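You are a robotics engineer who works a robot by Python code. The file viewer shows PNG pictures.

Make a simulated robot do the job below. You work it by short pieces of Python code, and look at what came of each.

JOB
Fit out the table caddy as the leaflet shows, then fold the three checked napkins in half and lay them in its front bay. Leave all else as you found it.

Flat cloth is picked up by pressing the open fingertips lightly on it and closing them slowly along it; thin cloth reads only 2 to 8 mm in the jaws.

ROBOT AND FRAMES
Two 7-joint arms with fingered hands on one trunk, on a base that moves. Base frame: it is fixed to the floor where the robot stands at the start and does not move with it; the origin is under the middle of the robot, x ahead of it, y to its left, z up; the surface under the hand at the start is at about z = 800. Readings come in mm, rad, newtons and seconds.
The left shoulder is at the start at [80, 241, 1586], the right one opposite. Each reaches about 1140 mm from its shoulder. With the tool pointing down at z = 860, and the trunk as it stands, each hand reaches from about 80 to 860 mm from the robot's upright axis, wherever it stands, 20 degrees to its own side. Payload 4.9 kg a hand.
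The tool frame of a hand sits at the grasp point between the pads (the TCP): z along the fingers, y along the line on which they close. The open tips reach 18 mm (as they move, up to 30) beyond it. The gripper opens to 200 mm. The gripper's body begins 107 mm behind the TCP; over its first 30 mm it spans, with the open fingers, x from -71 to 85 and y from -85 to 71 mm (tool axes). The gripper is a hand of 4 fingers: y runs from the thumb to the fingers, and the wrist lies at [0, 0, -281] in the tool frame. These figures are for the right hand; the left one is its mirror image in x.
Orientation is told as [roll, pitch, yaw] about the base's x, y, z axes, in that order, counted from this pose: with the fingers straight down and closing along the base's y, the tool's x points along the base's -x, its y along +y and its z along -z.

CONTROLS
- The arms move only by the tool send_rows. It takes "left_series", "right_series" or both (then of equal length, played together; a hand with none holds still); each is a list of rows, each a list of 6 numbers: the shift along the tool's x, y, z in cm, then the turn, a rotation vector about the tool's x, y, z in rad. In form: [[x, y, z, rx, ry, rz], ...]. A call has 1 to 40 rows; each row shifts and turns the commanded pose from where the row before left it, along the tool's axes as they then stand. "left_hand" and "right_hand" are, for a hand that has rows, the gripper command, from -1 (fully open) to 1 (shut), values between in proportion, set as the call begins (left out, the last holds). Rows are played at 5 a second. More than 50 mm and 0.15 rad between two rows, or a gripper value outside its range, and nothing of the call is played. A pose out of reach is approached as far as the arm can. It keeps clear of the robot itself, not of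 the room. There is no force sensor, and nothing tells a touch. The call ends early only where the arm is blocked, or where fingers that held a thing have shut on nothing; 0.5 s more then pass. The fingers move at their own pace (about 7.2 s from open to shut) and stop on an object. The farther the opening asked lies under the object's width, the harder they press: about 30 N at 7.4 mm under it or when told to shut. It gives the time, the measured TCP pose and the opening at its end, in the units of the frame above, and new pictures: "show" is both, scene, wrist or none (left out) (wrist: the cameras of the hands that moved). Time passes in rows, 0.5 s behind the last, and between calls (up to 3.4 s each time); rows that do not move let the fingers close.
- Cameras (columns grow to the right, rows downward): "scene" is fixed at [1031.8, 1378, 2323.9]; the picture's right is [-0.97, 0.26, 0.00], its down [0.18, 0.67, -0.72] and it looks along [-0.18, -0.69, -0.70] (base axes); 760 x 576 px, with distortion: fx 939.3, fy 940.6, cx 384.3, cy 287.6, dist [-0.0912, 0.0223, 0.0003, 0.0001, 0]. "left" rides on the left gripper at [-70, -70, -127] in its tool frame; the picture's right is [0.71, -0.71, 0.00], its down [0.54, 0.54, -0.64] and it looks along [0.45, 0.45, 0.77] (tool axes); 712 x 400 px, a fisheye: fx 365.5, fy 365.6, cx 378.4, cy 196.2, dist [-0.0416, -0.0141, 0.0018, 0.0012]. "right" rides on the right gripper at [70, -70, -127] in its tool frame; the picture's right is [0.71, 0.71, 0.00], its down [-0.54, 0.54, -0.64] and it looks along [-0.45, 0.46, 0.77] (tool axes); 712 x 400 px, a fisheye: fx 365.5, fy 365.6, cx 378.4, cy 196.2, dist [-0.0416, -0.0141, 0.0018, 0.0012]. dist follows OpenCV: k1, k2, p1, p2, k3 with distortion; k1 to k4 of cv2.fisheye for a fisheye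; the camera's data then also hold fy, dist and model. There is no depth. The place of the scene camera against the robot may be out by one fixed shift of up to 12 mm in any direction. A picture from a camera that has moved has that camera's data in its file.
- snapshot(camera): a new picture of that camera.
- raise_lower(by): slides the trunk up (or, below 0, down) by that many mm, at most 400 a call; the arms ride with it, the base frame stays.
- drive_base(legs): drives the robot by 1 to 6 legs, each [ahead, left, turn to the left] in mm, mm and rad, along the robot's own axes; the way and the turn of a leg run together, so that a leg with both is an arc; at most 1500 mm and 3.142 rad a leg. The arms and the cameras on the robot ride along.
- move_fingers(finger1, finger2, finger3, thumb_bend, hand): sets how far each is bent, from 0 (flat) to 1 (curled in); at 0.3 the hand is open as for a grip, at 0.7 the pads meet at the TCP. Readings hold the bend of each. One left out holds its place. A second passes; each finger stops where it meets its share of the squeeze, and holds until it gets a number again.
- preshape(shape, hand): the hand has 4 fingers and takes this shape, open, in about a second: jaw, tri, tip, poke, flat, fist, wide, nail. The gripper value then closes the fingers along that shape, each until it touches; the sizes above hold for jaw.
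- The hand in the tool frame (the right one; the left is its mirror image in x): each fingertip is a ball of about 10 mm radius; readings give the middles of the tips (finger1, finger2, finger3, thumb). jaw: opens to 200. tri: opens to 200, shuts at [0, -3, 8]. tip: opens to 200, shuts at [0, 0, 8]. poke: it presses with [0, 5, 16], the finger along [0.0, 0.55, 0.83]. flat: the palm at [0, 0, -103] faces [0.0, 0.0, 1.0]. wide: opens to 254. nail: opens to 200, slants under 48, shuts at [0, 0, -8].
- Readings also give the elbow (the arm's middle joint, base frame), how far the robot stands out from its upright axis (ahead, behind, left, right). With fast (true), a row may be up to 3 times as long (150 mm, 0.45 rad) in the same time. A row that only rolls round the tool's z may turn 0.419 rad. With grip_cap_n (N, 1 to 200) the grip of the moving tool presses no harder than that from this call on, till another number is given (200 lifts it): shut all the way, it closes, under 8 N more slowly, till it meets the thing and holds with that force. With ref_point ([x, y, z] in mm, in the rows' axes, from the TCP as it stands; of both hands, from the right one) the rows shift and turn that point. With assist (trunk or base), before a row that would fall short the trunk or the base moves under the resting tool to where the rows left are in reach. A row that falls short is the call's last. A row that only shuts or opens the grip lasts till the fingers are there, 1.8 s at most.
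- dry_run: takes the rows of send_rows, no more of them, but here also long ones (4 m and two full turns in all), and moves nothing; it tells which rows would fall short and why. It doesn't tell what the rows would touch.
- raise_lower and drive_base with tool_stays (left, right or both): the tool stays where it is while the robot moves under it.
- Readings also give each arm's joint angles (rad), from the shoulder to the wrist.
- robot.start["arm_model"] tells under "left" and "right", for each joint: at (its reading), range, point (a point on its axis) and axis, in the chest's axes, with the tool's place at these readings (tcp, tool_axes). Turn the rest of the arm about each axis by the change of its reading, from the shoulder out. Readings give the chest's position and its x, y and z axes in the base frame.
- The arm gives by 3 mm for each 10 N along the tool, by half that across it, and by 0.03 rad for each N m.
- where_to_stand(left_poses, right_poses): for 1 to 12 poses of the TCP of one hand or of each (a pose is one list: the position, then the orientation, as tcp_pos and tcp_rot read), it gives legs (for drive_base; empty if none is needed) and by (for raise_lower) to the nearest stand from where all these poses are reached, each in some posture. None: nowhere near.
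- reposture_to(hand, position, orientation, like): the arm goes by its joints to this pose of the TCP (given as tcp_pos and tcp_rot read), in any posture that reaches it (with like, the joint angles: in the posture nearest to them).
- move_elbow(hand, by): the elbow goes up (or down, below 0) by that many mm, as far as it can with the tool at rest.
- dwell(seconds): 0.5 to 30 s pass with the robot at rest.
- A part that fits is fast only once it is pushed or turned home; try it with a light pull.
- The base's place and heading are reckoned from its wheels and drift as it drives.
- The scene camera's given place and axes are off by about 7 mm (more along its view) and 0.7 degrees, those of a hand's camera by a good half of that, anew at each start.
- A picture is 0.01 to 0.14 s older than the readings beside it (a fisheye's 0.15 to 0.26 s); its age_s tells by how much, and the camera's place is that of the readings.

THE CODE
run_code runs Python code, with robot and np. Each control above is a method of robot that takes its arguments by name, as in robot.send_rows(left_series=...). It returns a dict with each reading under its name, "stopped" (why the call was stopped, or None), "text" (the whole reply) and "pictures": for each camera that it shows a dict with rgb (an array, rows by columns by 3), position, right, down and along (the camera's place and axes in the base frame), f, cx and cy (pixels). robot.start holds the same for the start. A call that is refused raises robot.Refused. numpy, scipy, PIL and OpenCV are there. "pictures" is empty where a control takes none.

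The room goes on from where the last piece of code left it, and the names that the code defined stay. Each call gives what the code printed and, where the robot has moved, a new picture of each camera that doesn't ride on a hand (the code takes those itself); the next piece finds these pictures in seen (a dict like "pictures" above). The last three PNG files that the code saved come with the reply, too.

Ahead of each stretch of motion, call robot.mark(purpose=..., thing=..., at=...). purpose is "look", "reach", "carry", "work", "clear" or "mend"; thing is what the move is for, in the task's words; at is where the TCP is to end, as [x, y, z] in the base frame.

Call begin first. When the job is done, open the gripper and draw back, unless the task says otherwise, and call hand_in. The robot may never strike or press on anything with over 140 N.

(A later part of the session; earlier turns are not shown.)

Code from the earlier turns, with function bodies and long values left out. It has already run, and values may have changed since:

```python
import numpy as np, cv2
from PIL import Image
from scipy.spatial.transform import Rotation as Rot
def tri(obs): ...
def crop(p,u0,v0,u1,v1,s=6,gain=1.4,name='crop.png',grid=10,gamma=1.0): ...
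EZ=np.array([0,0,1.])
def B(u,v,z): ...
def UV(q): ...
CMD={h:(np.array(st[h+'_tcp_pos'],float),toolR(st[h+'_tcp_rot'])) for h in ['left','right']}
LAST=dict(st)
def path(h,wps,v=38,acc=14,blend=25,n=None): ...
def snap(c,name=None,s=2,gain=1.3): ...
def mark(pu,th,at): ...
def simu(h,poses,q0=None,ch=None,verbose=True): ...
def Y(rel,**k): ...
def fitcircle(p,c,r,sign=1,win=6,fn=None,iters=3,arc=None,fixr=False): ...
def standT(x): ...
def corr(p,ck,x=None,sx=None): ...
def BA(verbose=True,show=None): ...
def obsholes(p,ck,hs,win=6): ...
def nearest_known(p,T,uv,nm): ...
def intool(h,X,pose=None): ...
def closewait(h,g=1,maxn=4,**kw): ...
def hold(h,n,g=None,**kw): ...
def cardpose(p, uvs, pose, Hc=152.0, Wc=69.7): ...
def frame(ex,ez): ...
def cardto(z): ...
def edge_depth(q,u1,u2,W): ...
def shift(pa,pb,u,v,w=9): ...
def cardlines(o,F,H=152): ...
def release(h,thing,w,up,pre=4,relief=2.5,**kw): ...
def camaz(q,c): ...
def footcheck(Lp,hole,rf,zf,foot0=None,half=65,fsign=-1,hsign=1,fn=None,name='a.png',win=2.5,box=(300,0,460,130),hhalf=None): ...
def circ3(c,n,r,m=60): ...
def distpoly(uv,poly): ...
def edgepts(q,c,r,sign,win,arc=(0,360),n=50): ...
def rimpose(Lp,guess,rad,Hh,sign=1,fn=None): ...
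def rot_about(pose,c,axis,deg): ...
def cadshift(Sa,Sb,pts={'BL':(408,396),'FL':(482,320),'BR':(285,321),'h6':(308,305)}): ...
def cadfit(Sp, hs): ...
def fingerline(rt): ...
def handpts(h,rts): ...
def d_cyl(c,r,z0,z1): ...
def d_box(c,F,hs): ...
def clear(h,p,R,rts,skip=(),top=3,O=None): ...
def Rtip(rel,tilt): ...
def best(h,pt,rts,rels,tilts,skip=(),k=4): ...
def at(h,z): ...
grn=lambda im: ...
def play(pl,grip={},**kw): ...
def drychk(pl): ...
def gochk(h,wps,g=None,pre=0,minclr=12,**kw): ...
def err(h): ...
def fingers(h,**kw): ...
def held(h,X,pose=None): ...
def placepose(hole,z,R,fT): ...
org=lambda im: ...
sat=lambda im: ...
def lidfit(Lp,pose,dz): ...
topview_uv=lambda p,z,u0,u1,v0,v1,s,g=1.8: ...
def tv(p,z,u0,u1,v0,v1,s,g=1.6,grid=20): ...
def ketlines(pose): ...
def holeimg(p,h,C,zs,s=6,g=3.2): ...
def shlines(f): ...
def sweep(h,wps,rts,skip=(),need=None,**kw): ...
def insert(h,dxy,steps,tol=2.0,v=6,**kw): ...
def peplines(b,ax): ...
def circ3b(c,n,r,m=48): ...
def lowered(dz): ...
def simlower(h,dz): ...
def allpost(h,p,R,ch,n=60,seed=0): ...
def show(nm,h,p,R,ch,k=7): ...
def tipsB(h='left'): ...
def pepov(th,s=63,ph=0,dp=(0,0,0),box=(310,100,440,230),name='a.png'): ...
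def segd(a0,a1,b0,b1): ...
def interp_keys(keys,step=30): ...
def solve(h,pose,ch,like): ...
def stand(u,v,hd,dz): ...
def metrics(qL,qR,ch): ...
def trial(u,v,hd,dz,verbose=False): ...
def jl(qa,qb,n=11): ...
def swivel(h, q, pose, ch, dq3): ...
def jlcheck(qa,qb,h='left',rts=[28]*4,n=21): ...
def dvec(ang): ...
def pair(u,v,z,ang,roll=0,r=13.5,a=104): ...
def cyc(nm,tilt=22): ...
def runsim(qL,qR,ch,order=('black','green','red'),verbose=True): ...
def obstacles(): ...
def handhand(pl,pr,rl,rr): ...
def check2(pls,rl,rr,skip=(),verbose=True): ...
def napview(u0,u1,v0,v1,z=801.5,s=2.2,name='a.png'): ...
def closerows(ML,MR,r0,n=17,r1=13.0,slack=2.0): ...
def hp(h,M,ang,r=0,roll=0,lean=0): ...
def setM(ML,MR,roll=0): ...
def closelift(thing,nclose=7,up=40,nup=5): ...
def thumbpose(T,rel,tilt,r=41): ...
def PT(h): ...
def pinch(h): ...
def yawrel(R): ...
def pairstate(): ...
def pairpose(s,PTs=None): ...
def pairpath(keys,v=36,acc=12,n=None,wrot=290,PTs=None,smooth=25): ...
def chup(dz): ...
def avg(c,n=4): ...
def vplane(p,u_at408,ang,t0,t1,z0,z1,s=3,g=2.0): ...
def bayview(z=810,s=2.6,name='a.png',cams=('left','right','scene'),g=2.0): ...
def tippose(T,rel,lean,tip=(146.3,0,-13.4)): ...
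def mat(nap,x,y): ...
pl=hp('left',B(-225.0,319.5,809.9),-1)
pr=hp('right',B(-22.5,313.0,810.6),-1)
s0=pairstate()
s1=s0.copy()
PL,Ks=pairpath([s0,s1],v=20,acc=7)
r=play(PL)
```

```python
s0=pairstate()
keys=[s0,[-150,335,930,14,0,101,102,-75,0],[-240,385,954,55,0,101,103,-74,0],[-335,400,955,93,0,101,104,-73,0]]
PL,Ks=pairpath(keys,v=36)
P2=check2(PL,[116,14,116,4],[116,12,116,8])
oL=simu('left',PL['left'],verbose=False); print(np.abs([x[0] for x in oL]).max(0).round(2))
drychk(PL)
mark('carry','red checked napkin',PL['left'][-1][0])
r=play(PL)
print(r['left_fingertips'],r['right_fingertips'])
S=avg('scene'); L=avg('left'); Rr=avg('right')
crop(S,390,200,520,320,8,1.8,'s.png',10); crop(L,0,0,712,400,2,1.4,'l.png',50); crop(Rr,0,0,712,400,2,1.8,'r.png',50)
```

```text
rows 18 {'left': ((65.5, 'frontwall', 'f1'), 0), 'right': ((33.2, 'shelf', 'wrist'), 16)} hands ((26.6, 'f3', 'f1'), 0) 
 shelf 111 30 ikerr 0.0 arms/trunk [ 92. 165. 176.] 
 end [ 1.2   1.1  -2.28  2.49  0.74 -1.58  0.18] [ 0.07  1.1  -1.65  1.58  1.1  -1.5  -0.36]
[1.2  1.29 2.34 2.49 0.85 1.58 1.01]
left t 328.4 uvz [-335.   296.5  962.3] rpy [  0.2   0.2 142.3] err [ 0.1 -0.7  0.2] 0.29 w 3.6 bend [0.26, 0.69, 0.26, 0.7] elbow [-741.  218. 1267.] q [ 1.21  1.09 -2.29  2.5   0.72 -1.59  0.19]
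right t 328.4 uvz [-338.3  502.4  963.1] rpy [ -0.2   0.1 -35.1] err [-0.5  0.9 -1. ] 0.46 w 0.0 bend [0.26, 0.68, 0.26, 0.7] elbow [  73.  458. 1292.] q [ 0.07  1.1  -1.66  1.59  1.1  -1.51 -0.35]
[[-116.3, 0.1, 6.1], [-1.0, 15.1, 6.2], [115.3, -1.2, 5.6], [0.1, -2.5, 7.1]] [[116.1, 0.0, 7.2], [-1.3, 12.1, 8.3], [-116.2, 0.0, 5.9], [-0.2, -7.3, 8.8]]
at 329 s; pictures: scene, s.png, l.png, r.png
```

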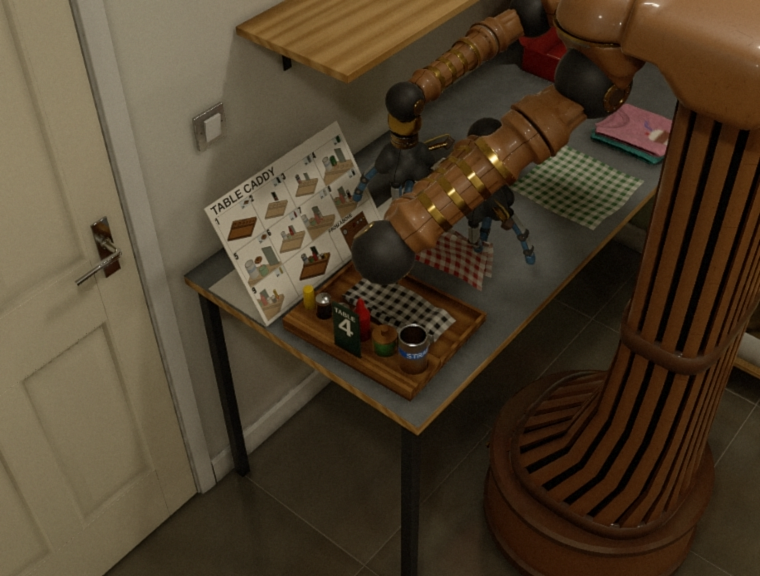

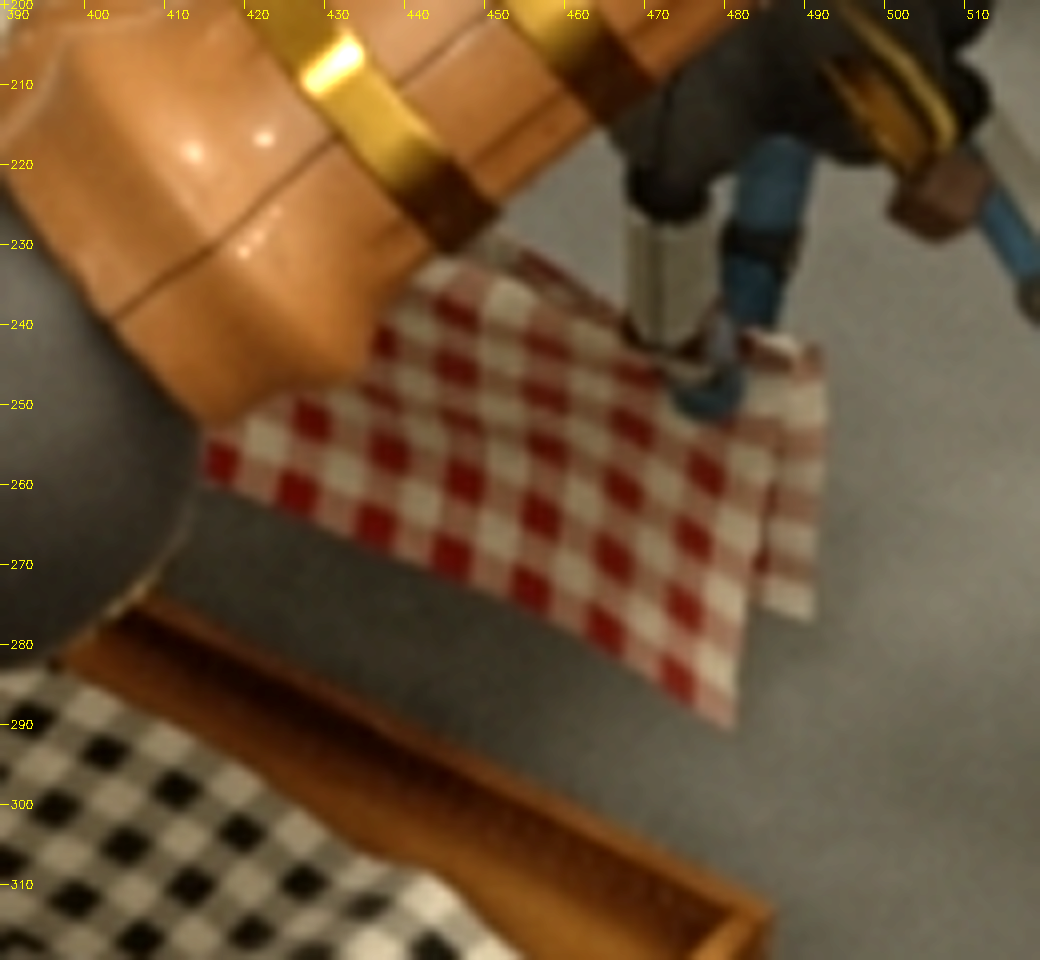

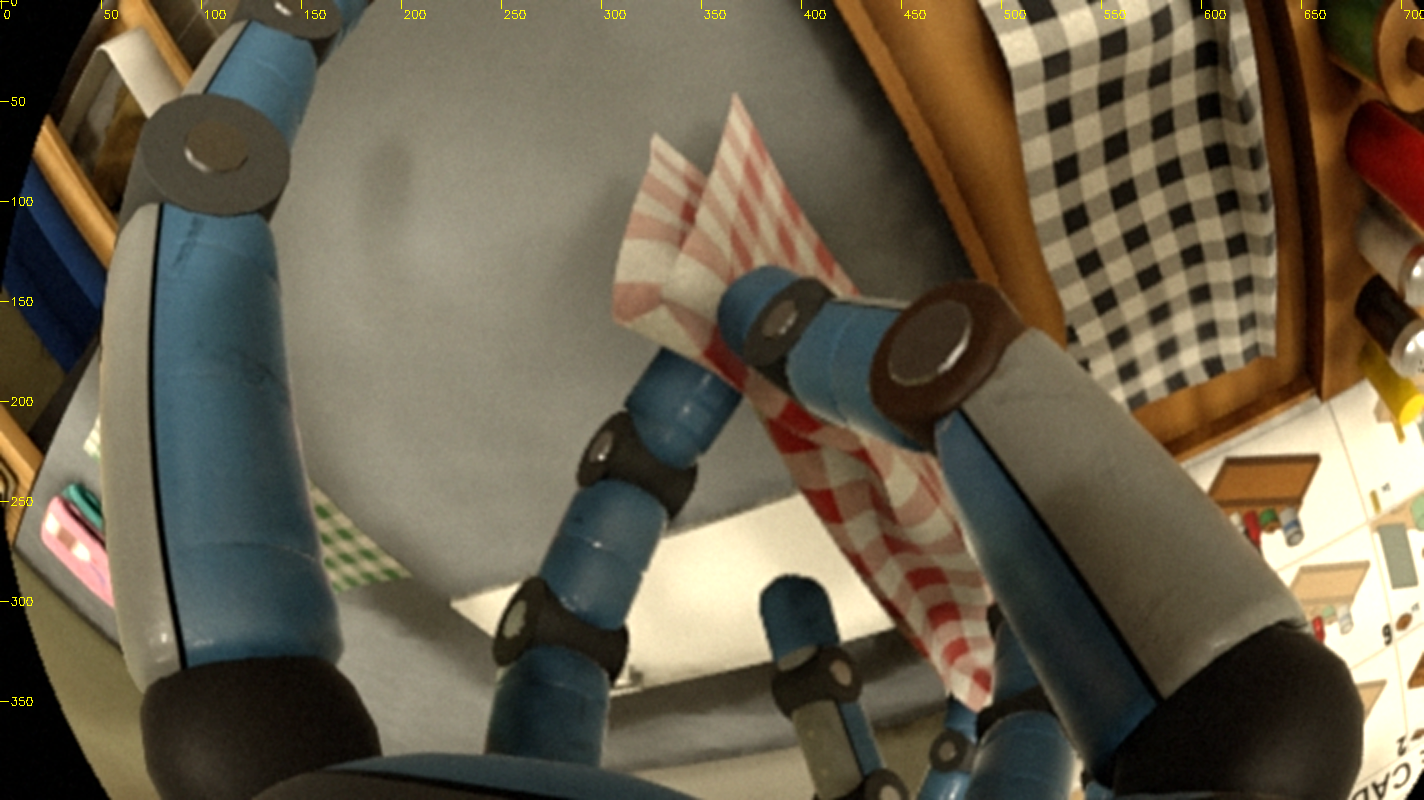

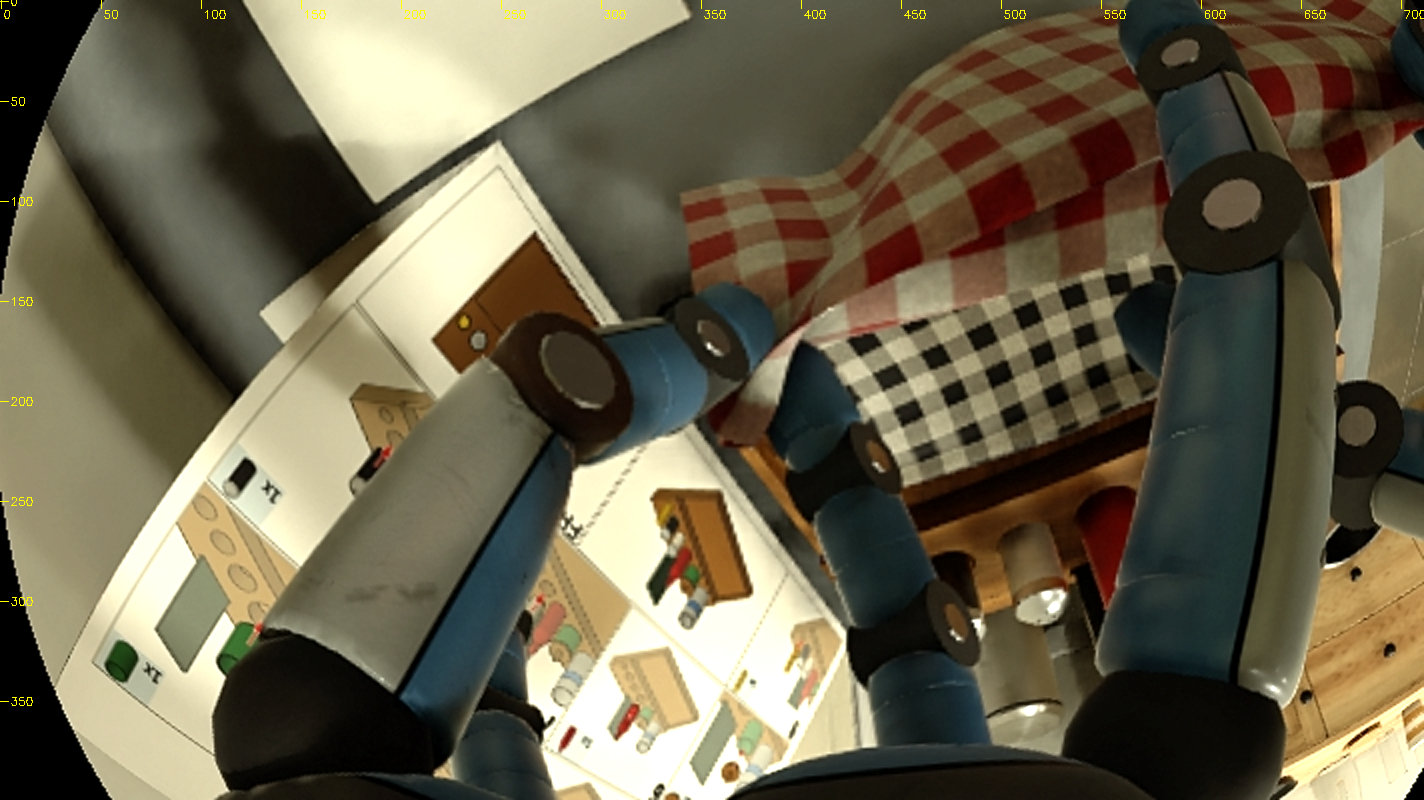

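```python
Sc=corr(S,'scene'); Lc=corr(L,'left'); Rc=corr(Rr,'right')
for a,b in (((481,290.7),(367,46)),((491.3,277.3),(326.5,66))):
    X,e=tri([(Sc,a),(Lc,b)]); print(UV(X).round(1),e)
print(UV(pinch('left')),UV(pinch('right')))
Image.fromarray(np.vstack([vplane(Rc,-330,93,-168,172,800,980,2.5,1.7),vplane(Sc,-338,93,-168,172,800,980,2.5,1.7)])).save('a.png')
bayview(815,cams=('left','right'),name='b.png',g=1.6)
```

```text
[-334.3  281.7  825.6] [array([0.2, 0.1]), array([0.6, 0.4])]
[-309.3  273.3  854.3] [array([0.1, 0. ]), array([0.4, 0.3])]
[-328.92100679  298.59661145  955.4       ] [-340.35018977  501.4767016   955.55      ]
at 329 s; pictures: a.png, b.png
```

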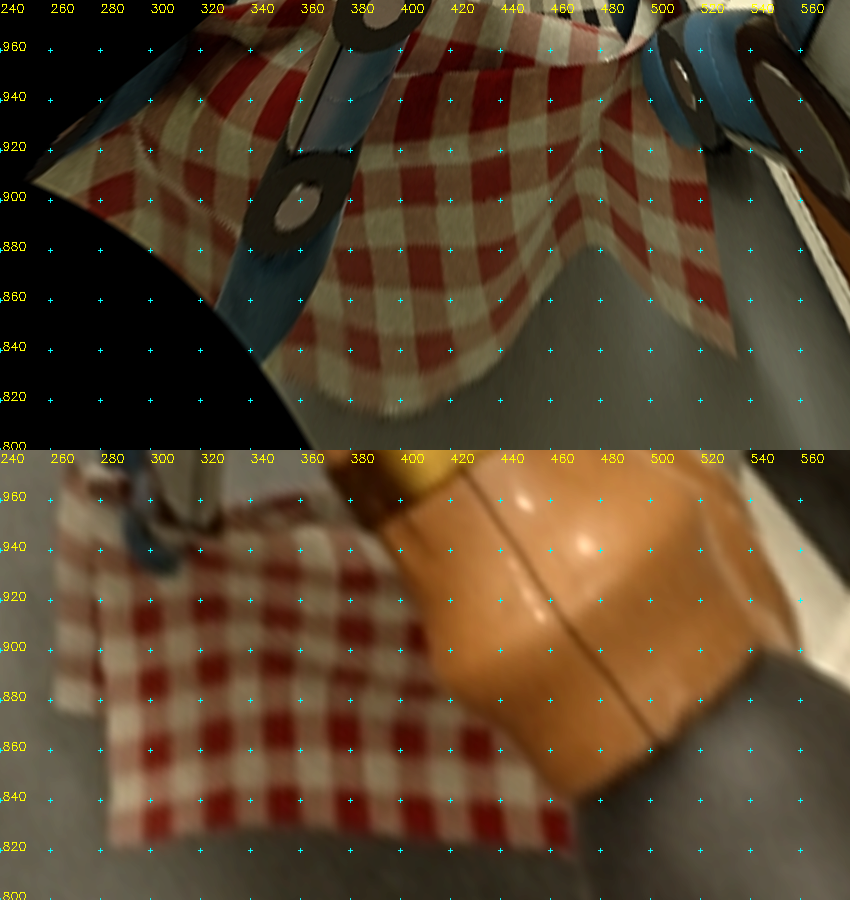

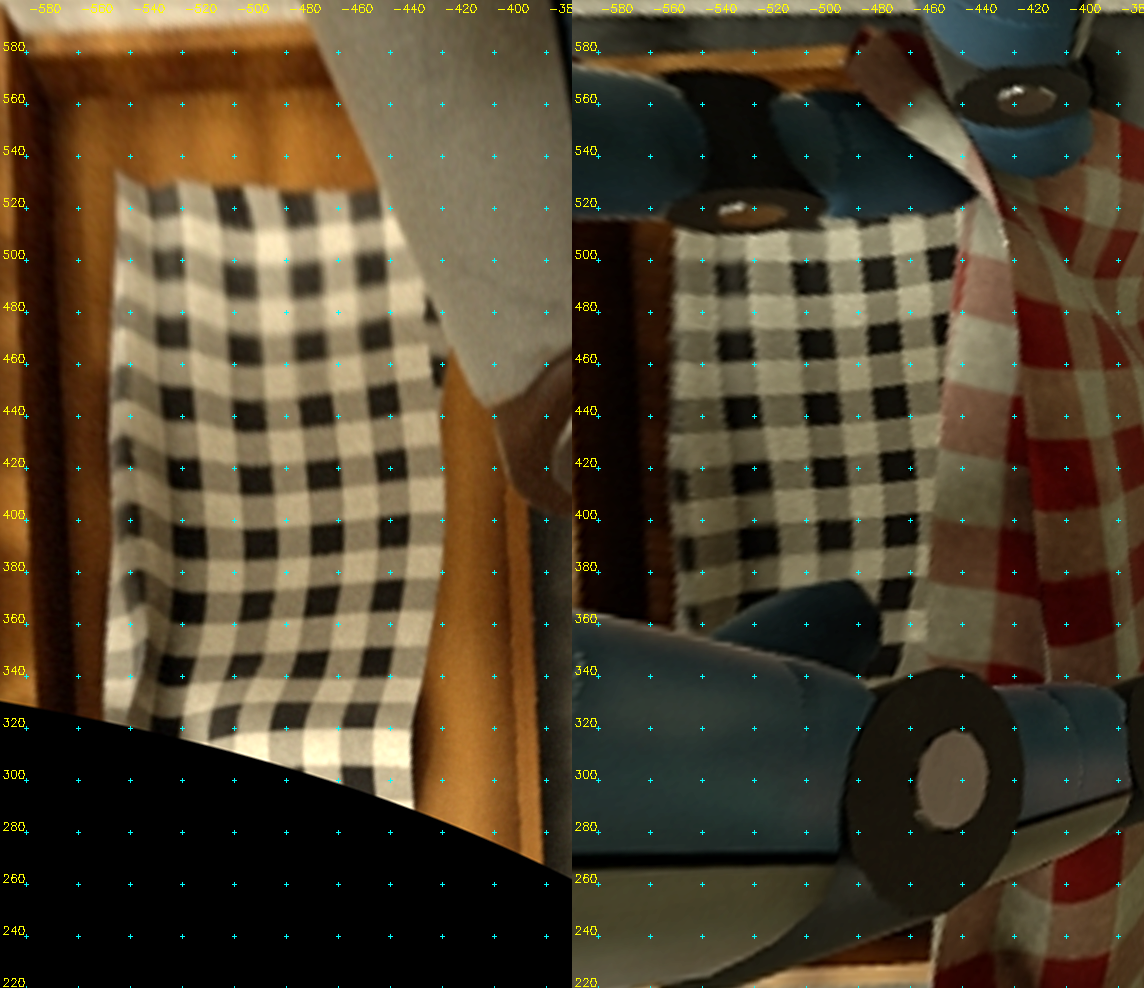

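```python
s0=pairstate()
keys=[s0,[-392,399,960,93,2,101,104,-73,0],[-425,398,946,93,7,101,104,-73,0],[-475,397,906,93,17,101,104,-73,0],[-514,396,870,93,24,101,104,-73,0],[-534,396,846,93,27,101,104,-73,0]]
PL,Ks=pairpath(keys,v=22,acc=8)
P2=check2(PL,[116,15,116,3],[116,12,116,8])
pp={h:PL[h][-1] for h in PL}; print(clear('left',*pp['left'],[None,26,None,26],(),3),clear('right',*pp['right'],[None,26,None,26],(),3))
print(UV(np.array(LAST['left_fingertips'])@pp['left'][1].T+pp['left'][0]).round(),UV(np.array(LAST['right_fingertips'])@pp['right'][1].T+pp['right'][0]).round())
drychk(PL)
```

```text
rows 15 {'left': ((7.3, 'tin', 'th'), 14), 'right': ((11.0, 'leaflet', 'f3'), 14)} hands ((38.3, 'f3', 'f1'), 0) 
 shelf 221 29 ikerr 0.0 arms/trunk [ 86. 184. 146.] 
 end [ 1.21  1.19 -2.54  2.21  0.56 -1.64  0.14] [-0.19  0.9  -1.5   1.13  1.07 -0.89 -0.61]
[(0.4, 'tin', 'th'), (17.9, 'block', 'th'), (25.7, 'table', 'f2')] [(-1.3, 'leaflet', 'f3'), (17.4, 'block', 'f2'), (23.6, 'table', 'th')]
[[-503.  182.  836.]
 [-521.  297.  842.]
 [-565.  404.  863.]
 [-537.  293.  850.]] [[-500.  388.  831.]
 [-547.  494.  851.]
 [-572.  606.  863.]
 [-531.  500.  841.]]
at 329 s; pictures: scene
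```

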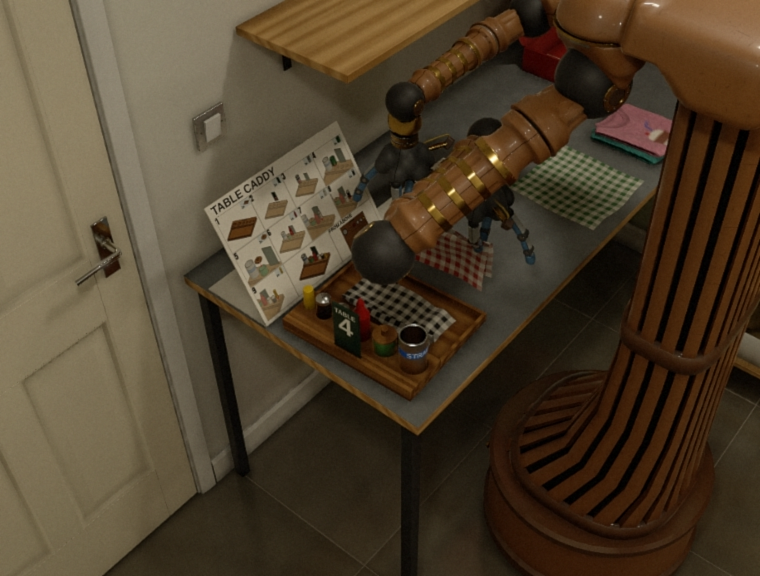

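```python
import itertools
O=obstacles(); O2={k:O[k] for k in ('tin','pot','potknob','salt','pep','must','block','leaflet','table','ket','wallL','wallR')}
res=[]
for v,roll,ol,orr in itertools.product((390,394),(22,26,30),(92,96,100),(-72,-67,-62)):
    s=np.array([-531,v,846,93,roll,100,ol,orr,0]); pp=pairpose(s)
    s2=s.copy(); s2[0]=-525; s2[1]-=2; p2=pairpose(s2)
    a=clear('left',*pp['left'],[116,15,116,3],(),1,O2)[0]; b=clear('right',*pp['right'],[116,12,116,8],(),1,O2)[0]
    c=clear('left',*p2['left'],[None,23,None,23],(),1,O2)[0]; d=clear('right',*p2['right'],[None,23,None,23],(),1,O2)[0]
    hh=min(handhand(pp['left'],pp['right'],[116,15,116,3],[116,12,116,8])[0],handhand(p2['left'],p2['right'],[None,23,None,23],[None,23,None,23])[0])
    f1z=UV(pp['right'][0]+pp['right'][1]@[116,0,7]).round()
    res.append((min(a[0],b[0],c[0],d[0],hh),v,roll,ol,orr,a,b,c,d,hh,f1z.tolist()))
for x in sorted(res,reverse=True)[:12]: print(x)
```

```text
(12.1, 390, 30, 100, -67, (12.9, 'tin', 'th'), (12.1, 'table', 'f1'), (12.4, 'tin', 'th'), (15.4, 'leaflet', 'f3'), 20.5, [-489.0, 386.0, 823.0])
(12.1, 390, 30, 96, -67, (13.7, 'tin', 'th'), (12.1, 'table', 'f1'), (13.0, 'tin', 'th'), (15.4, 'leaflet', 'f3'), 21.8, [-489.0, 386.0, 823.0])
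(12.1, 390, 30, 92, -67, (15.1, 'tin', 'th'), (12.1, 'table', 'f1'), (14.1, 'tin', 'th'), (15.4, 'leaflet', 'f3'), 25.1, [-489.0, 386.0, 823.0])
(12.0, 394, 30, 100, -67, (14.2, 'tin', 'th'), (12.1, 'table', 'f1'), (13.5, 'tin', 'th'), (12.0, 'leaflet', 'f3'), 20.5, [-489.0, 390.0, 823.0])
(12.0, 394, 30, 96, -67, (15.3, 'tin', 'th'), (12.1, 'table', 'f1'), (14.4, 'tin', 'th'), (12.0, 'leaflet', 'f3'), 21.8, [-489.0, 390.0, 823.0])
(12.0, 394, 30, 92, -67, (17.0, 'tin', 'th'), (12.1, 'table', 'f1'), (15.9, 'tin', 'th'), (12.0, 'leaflet', 'f3'), 25.1, [-489.0, 390.0, 823.0])
(11.0, 394, 26, 92, -62, (12.1, 'tin', 'th'), (11.0, 'table', 'f1'), (11.4, 'tin', 'th'), (18.1, 'leaflet', 'f3'), 21.8, [-479.0, 395.0, 822.0])
(10.7, 394, 26, 92, -67, (12.1, 'tin', 'th'), (15.0, 'table', 'f1'), (11.4, 'tin', 'th'), (10.7, 'leaflet', 'f3'), 25.1, [-487.0, 390.0, 826.0])
(9.7, 394, 26, 96, -62, (10.3, 'tin', 'th'), (11.0, 'table', 'f1'), (9.7, 'tin', 'th'), (18.1, 'leaflet', 'f3'), 18.1, [-479.0, 395.0, 822.0])
(9.7, 394, 26, 96, -67, (10.3, 'tin', 'th'), (15.0, 'table', 'f1'), (9.7, 'tin', 'th'), (10.7, 'leaflet', 'f3'), 21.8, [-487.0, 390.0, 826.0])
(9.5, 390, 26, 92, -62, (10.1, 'tin', 'th'), (11.0, 'table', 'f1'), (9.5, 'tin', 'th'), (21.6, 'leaflet', 'f3'), 21.8, [-479.0, 391.0, 822.0])
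(9.5, 390, 26, 92, -67, (10.1, 'tin', 'th'), (15.0, 'table', 'f1'), (9.5, 'tin', 'th'), (14.2, 'leaflet', 'f3'), 25.1, [-487.0, 386.0, 826.0])
at 329 s; pictures: none, as the robot has not moved
```

```python
RK={'left':1.0,'right':0.72}
def pairpose(s,PTs=None):
    u,v,z,ang,roll,a,ol,orr,dz=s; c=B(u,v,z); d=dvec(ang); out={}
    for h,sg,o in (('left',-1,ol),('right',1,orr)):
        R=Rot.from_rotvec(d*np.radians(roll*RK[h])).as_matrix()@Y(o+ang)
        M=c+sg*(d*a+EZ*dz); out[h]=(M-R@(PTs[h] if PTs else PT(h)),R)
    return out
keys=[s0,[-392,398,960,93,2,101,101,-72,0],[-425,397,946,93,7,101,99,-71,0],[-475,395,906,93,17,101,96,-69,0],[-513,394,870,93,25,101,94,-68,0],[-532,393,848,93,28,101,94,-68,0]]
PL,Ks=pairpath(keys,v=22,acc=8)
P2=check2(PL,[116,15,116,3],[116,12,116,8])
pp={h:PL[h][-1] for h in PL}
print(UV(np.array(LAST['left_fingertips'])@pp['left'][1].T+pp['left'][0]).round(),UV(np.array(LAST['right_fingertips'])@pp['right'][1].T+pp['right'][0]).round())
cl=min(clear('left',*pp['left'],[116,15,116,3],(),1)[0][0],clear('right',*pp['right'],[116,12,116,8],(),1)[0][0]); assert cl>9,cl
drychk(PL)
mark('carry','red checked napkin',PL['left'][-1][0])
r=play(PL)
S=avg('scene'); L=avg('left'); Rr=avg('right'); crop(L,0,0,712,400,2,1.4,'l.png',50); crop(Rr,0,0,712,400,2,1.8,'r.png',50); bayview(818,g=1.7)
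```

```text
rows 15 {'left': ((12.1, 'tin', 'th'), 14), 'right': ((17.8, 'leaflet', 'f3'), 14)} hands ((23.8, 'f3', 'f1'), 14) 
 shelf 221 29 ikerr 0.0 arms/trunk [ 79. 184. 140.] 
 end [ 1.2   1.17 -2.53  2.21  0.55 -1.67 -0.03] [-0.27  0.95 -1.52  1.08  1.08 -0.99 -0.64]
[[-519.  176.  848.]
 [-519.  293.  844.]
 [-546.  406.  856.]
 [-535.  292.  852.]] [[-488.  389.  833.]
 [-546.  490.  851.]
 [-580.  600.  865.]
 [-529.  497.  845.]]
left t 332.1 uvz [-528.9  292.   856.4] rpy [-27.7   2.1 131.9] err [ 0.3 -0.  -0.4] 0.37 w 3.6 bend [0.26, 0.69, 0.26, 0.7] elbow [-755.  237. 1305.] q [ 1.16  1.21 -2.56  2.22  0.57 -1.64  0.04]
right t 332.1 uvz [-532.5  495.9  853.6] rpy [ 18.5  -7.4 -31.1] err [-0.5  1.6 -1.6] 0.36 w 0.0 bend [0.26, 0.68, 0.26, 0.7] elbow [ -48.  398. 1237.] q [-0.27  0.94 -1.5   1.08  1.06 -1.   -0.63]
at 332 s; pictures: scene, l.png, r.png, a.png
```

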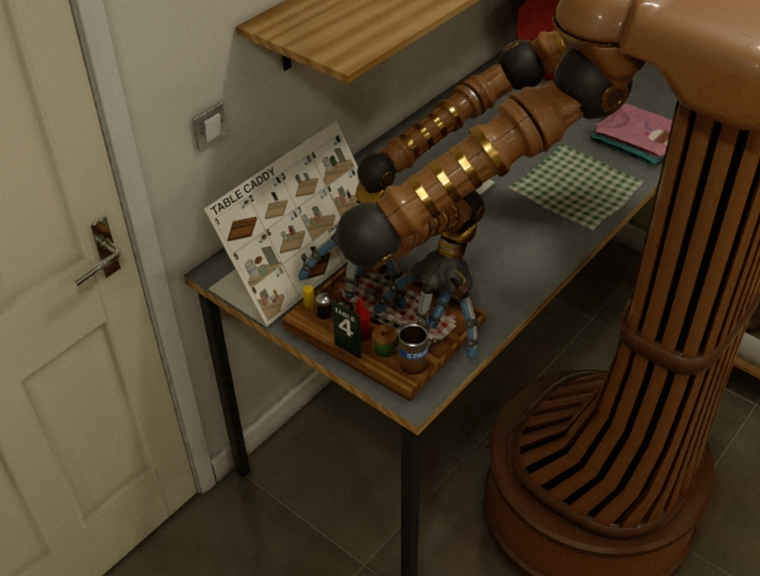

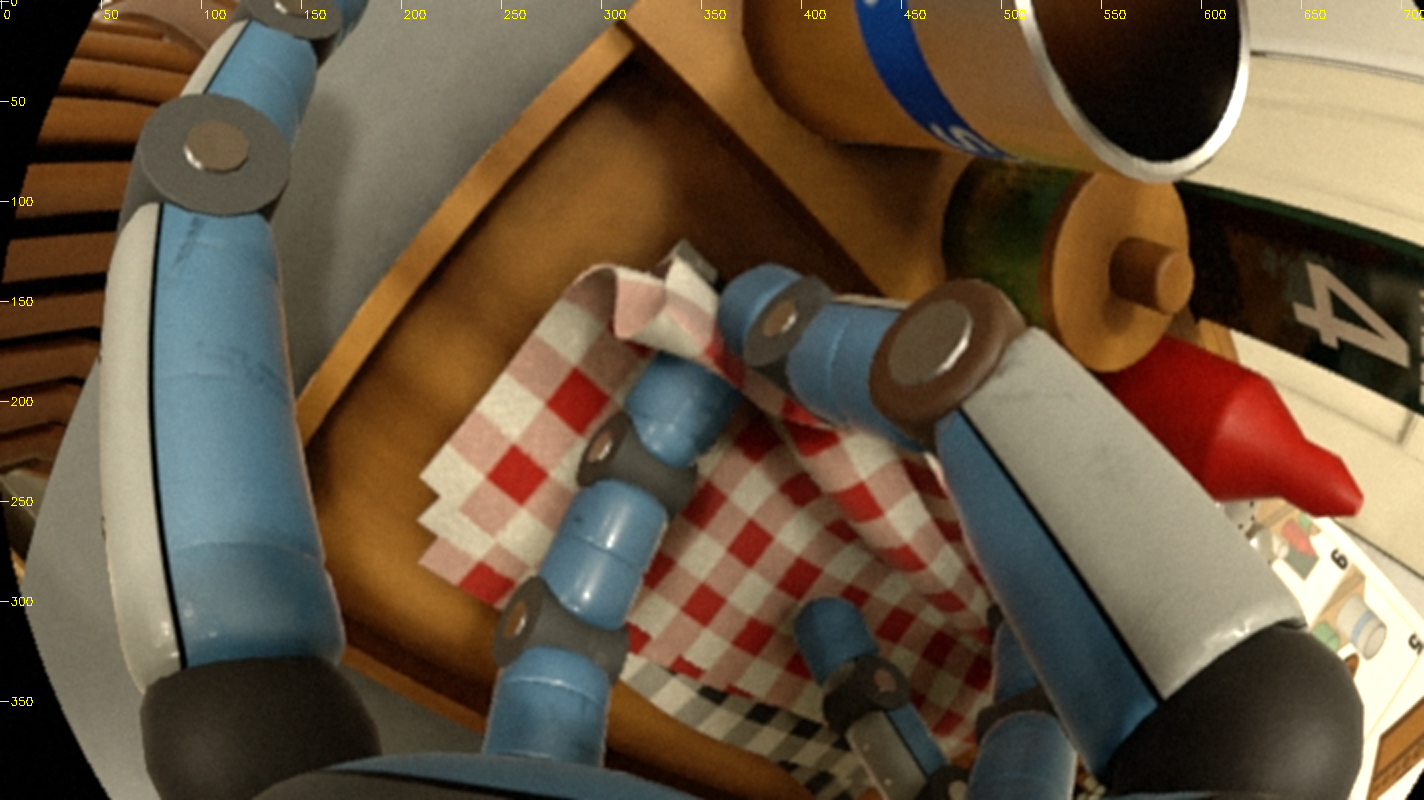

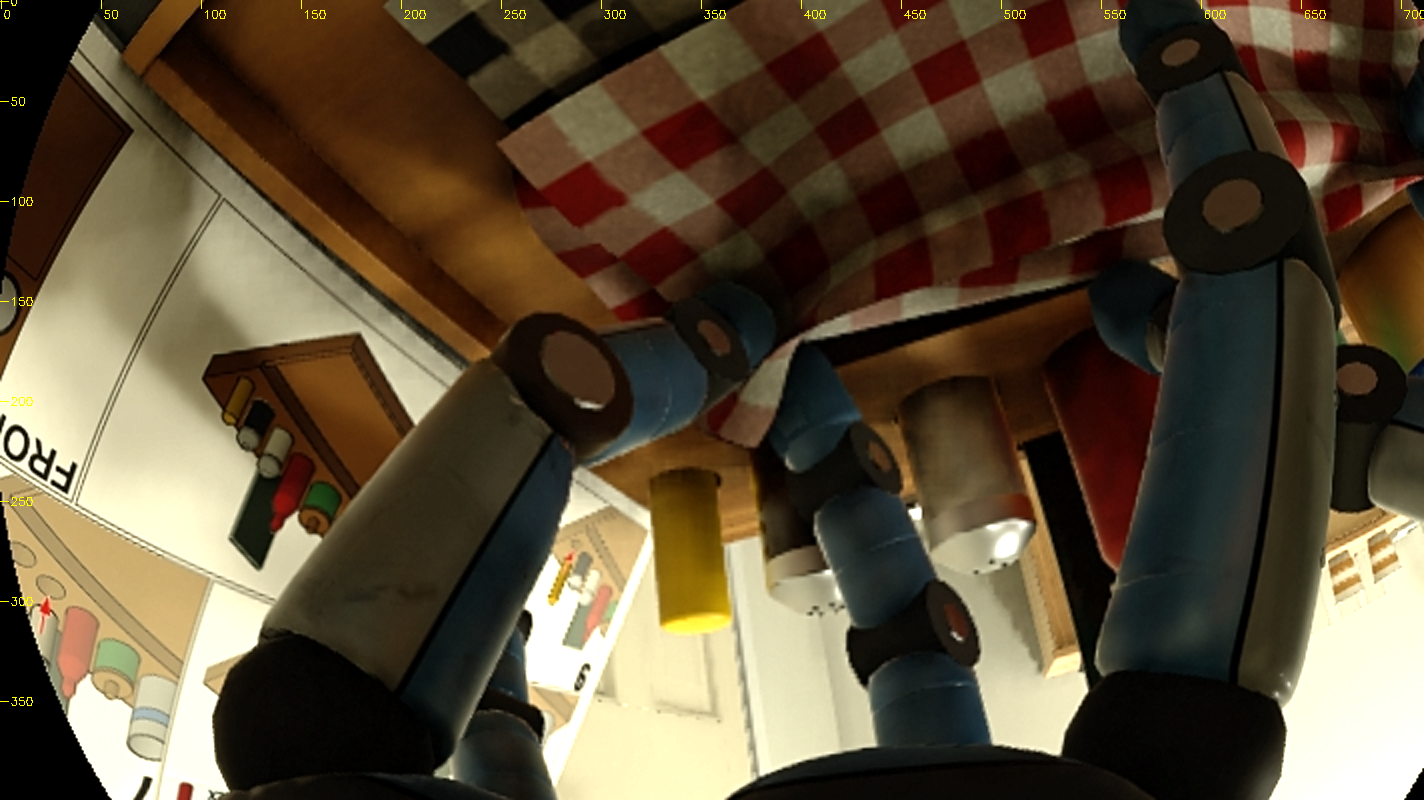

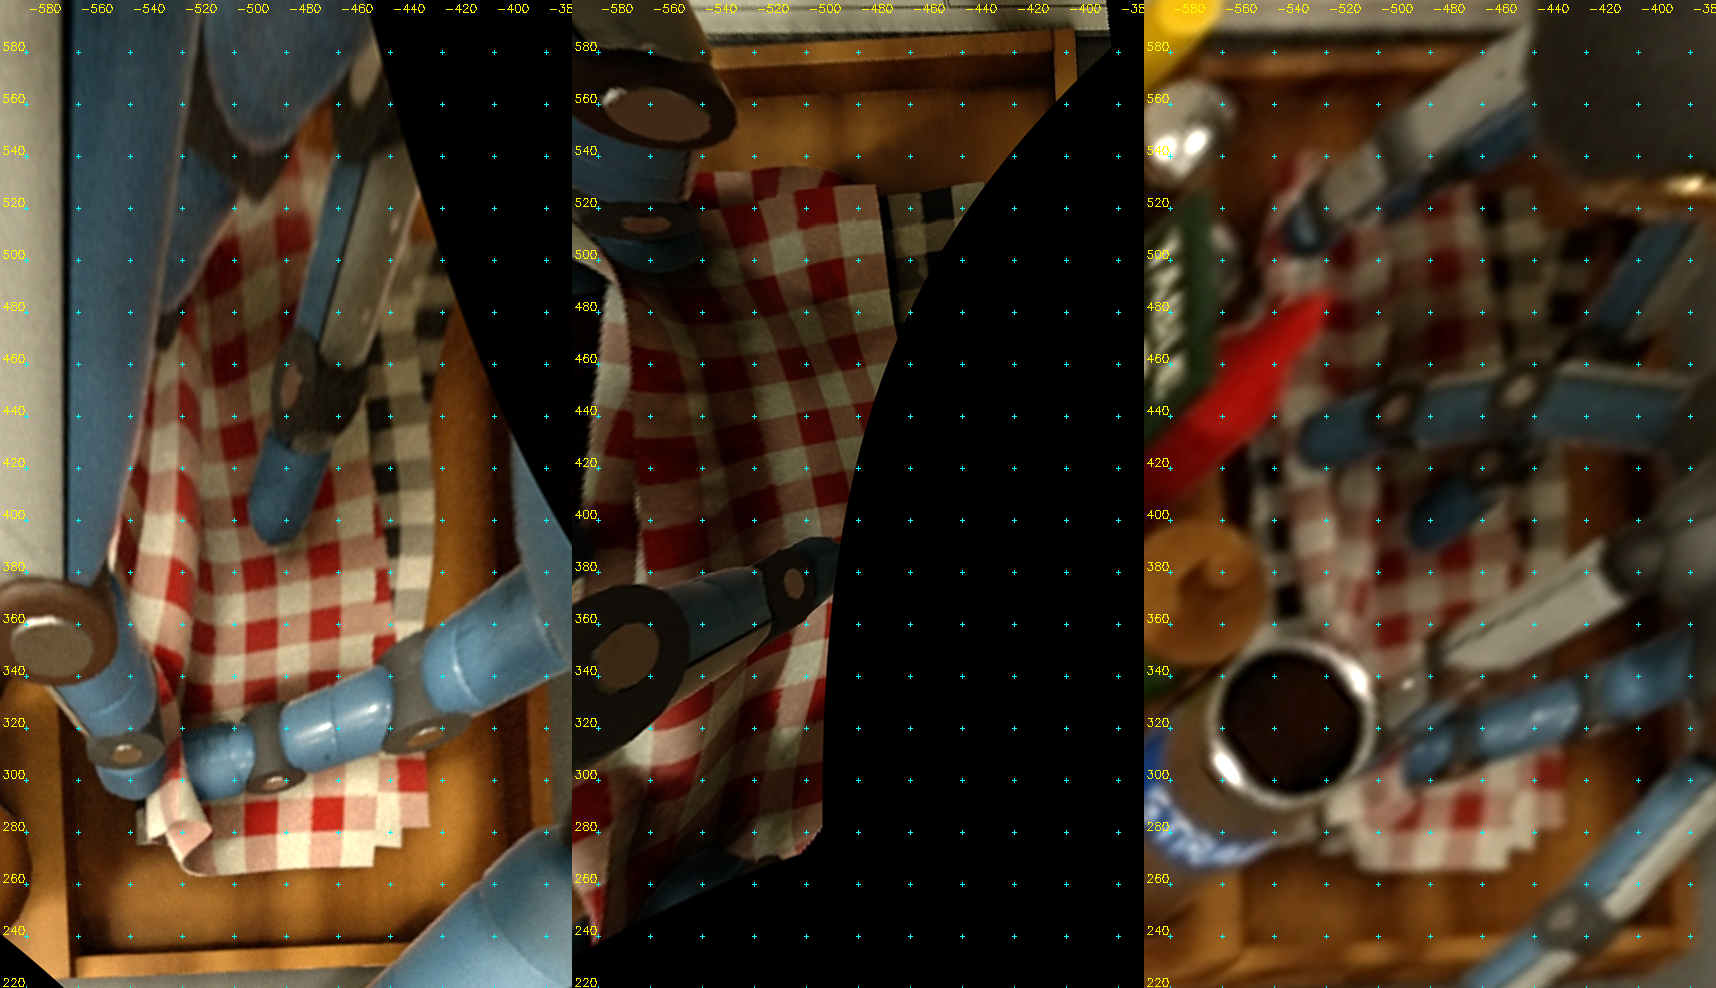

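```python
crop(Rr,180,0,460,240,5,2.6,'r.png',20,0.8); crop(S,320,250,470,350,9,2.0,'s.png',10,0.9); crop(L,290,180,520,400,5,1.7,'l.png',20)
```

```text
at 332 s; pictures: r.png, s.png, l.png
```

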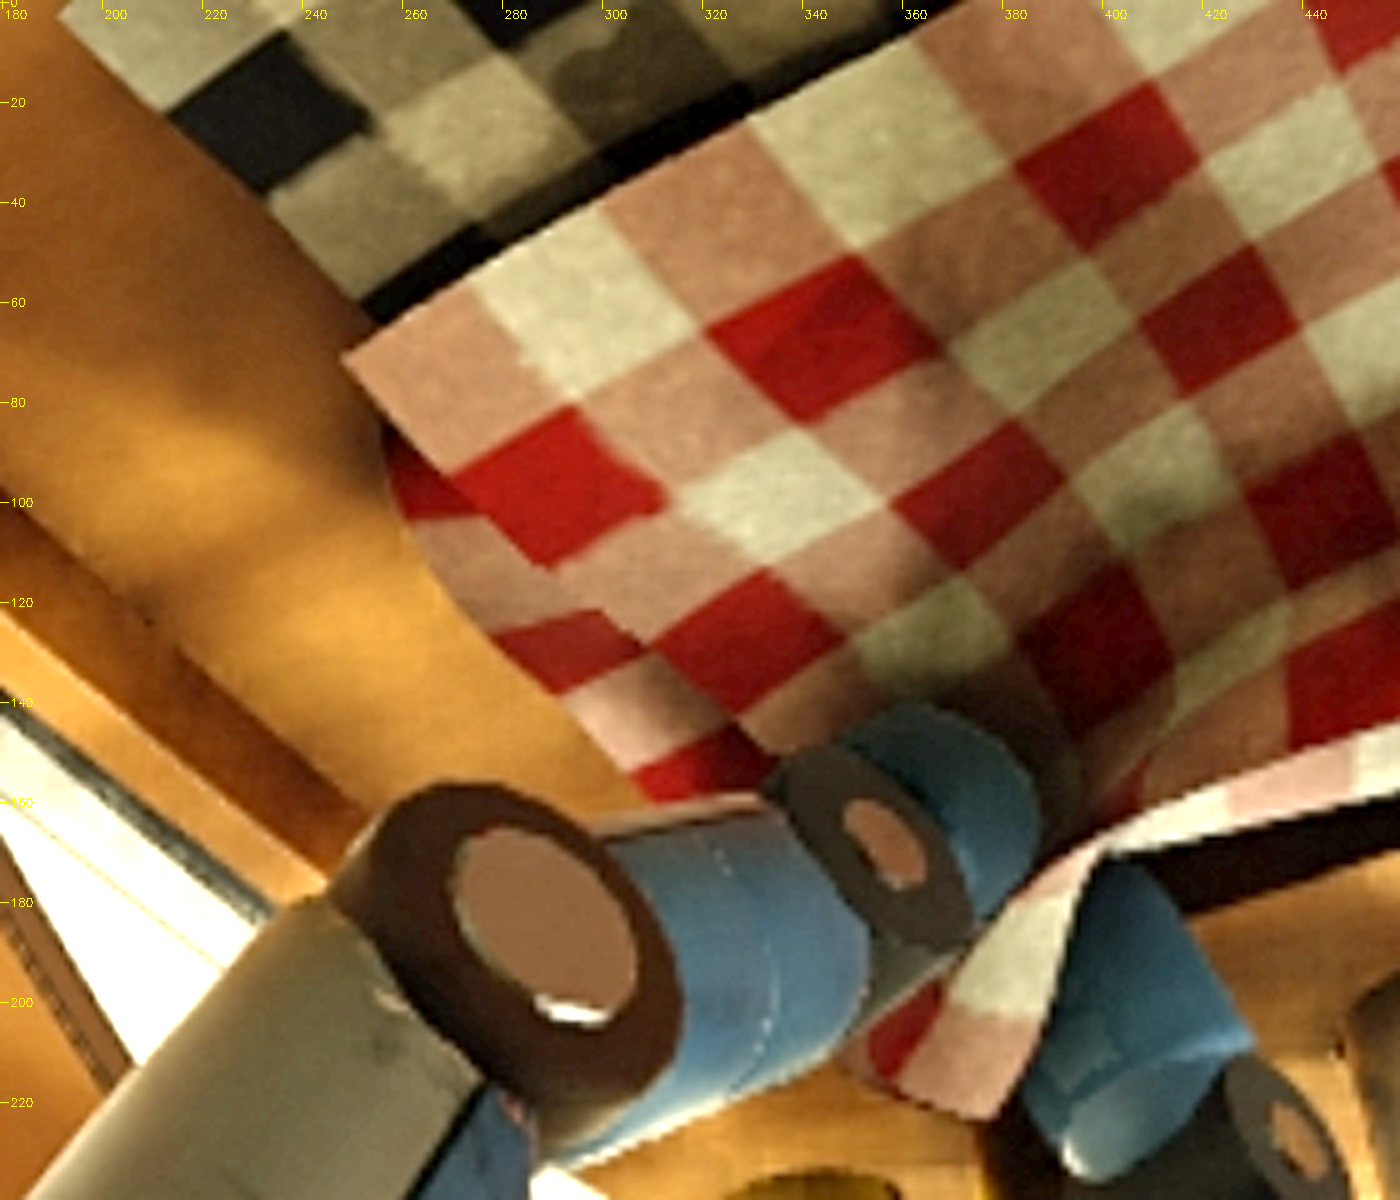

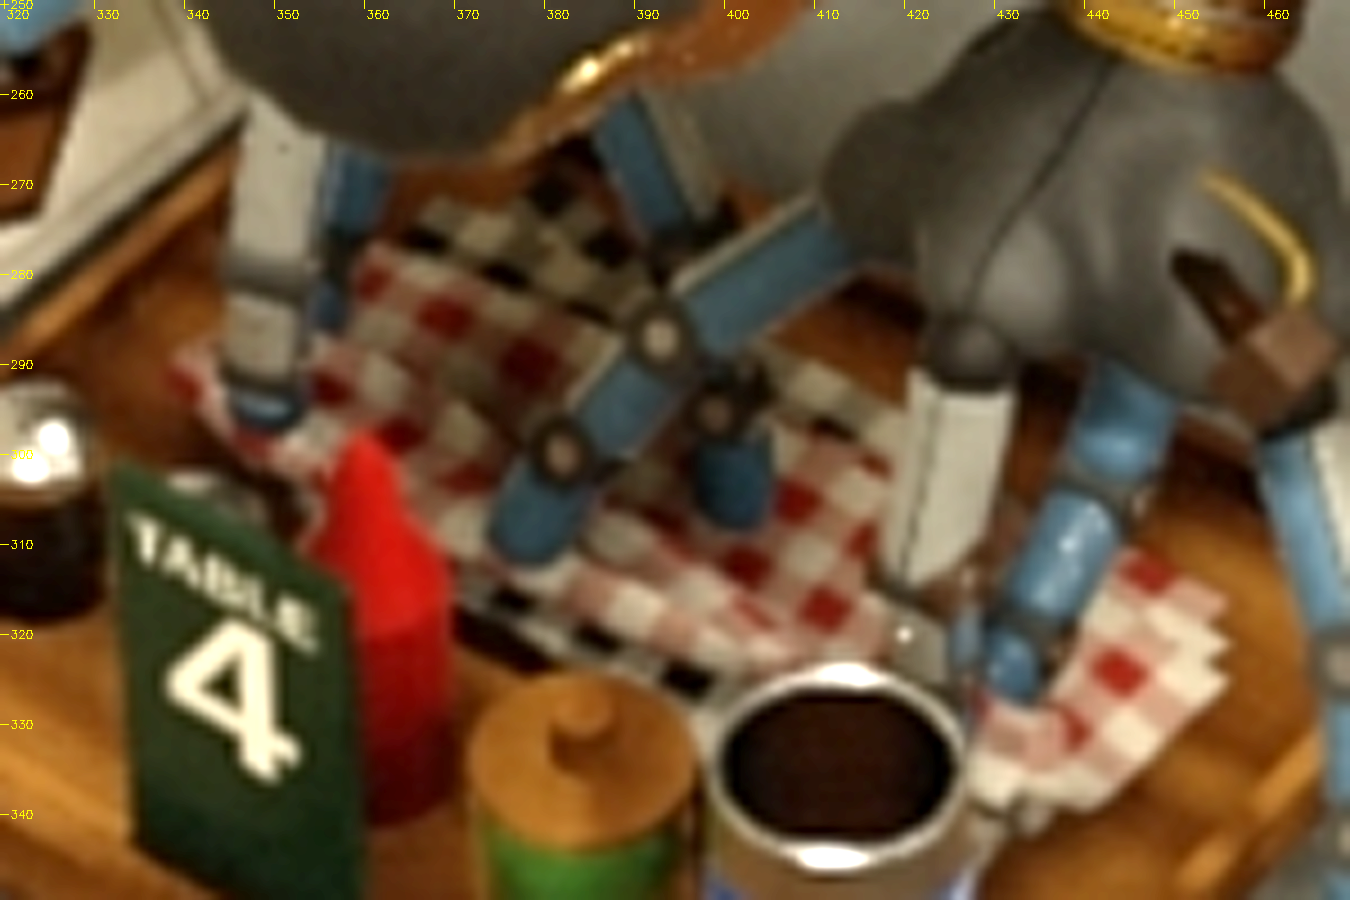

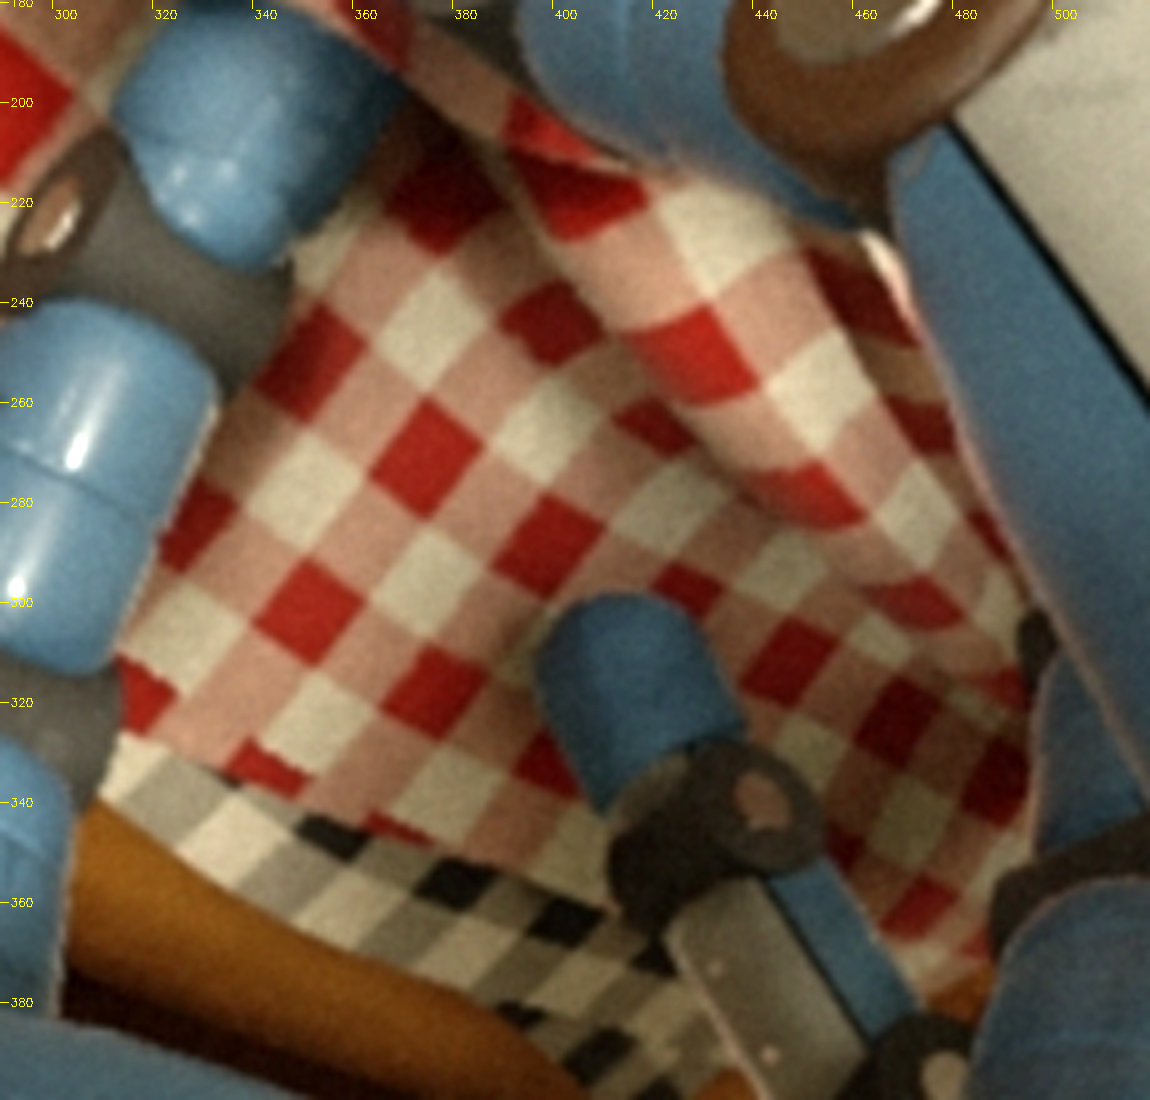

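```python
s0=pairstate(); s0[4]=28; s0[6]=94; s0[7]=-68; s0[3]=93; s0[5]=101
up=[s0,[-498,395,900,93,19,101,97,-70,0],[-452,397,949,90,7,101,100,-72,0],[-415,397,962,85,2,101,101,-72,0],[-390,397,960,83,1,101,101,-72,0]]
dn=[up[-1],[-398,397,946,83,5,101,99,-71,0],[-449,395,906,86,15,101,96,-69,0],[-497,394,872,90,24,101,94,-68,0],[-530,393,848,93,28,101,94,-68,0]]
A,_=pairpath(up,v=26,acc=9); Bp,_=pairpath(dn,v=20,acc=7)
PL={h:A[h]+[A[h][-1]]+Bp[h] for h in CMD}
P2=check2(PL,[116,15,116,3],[116,12,116,8])
drychk(PL)
mark('mend','red checked napkin',PL['left'][-1][0])
r=play(PL)
S=avg('scene'); L=avg('left'); Rr=avg('right'); crop(L,0,0,712,400,2,1.4,'l.png',50); crop(Rr,0,0,712,400,2,1.8,'r.png',50); bayview(818,g=1.7)
```

```text
rows 27 {'left': ((13.8, 'tin', 'th'), 0), 'right': ((17.8, 'leaflet', 'f3'), 26)} hands ((23.6, 'f3', 'f1'), 26) 
 shelf 222 32 ikerr 0.0 arms/trunk [ 79. 202. 141.] 
 end [ 1.19  1.18 -2.54  2.21  0.56 -1.67 -0.01] [-0.26  0.95 -1.51  1.09  1.07 -1.   -0.64]
left t 338.1 uvz [-526.6  291.8  856.9] rpy [-27.7   2.1 131.7] err [ 0.6 -0.2  0.1] 0.38 w 3.6 bend [0.26, 0.69, 0.26, 0.7] elbow [-754.  237. 1304.] q [ 1.15  1.2  -2.56  2.22  0.57 -1.65  0.04]
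right t 338.1 uvz [-531.   495.7  853.9] rpy [ 18.8  -7.4 -31.1] err [-0.8  1.  -1.9] 0.17 w 0.0 bend [0.26, 0.68, 0.26, 0.7] elbow [ -45.  400. 1237.] q [-0.26  0.95 -1.51  1.09  1.06 -1.   -0.63]
at 338 s; pictures: scene, l.png, r.png, a.png
```

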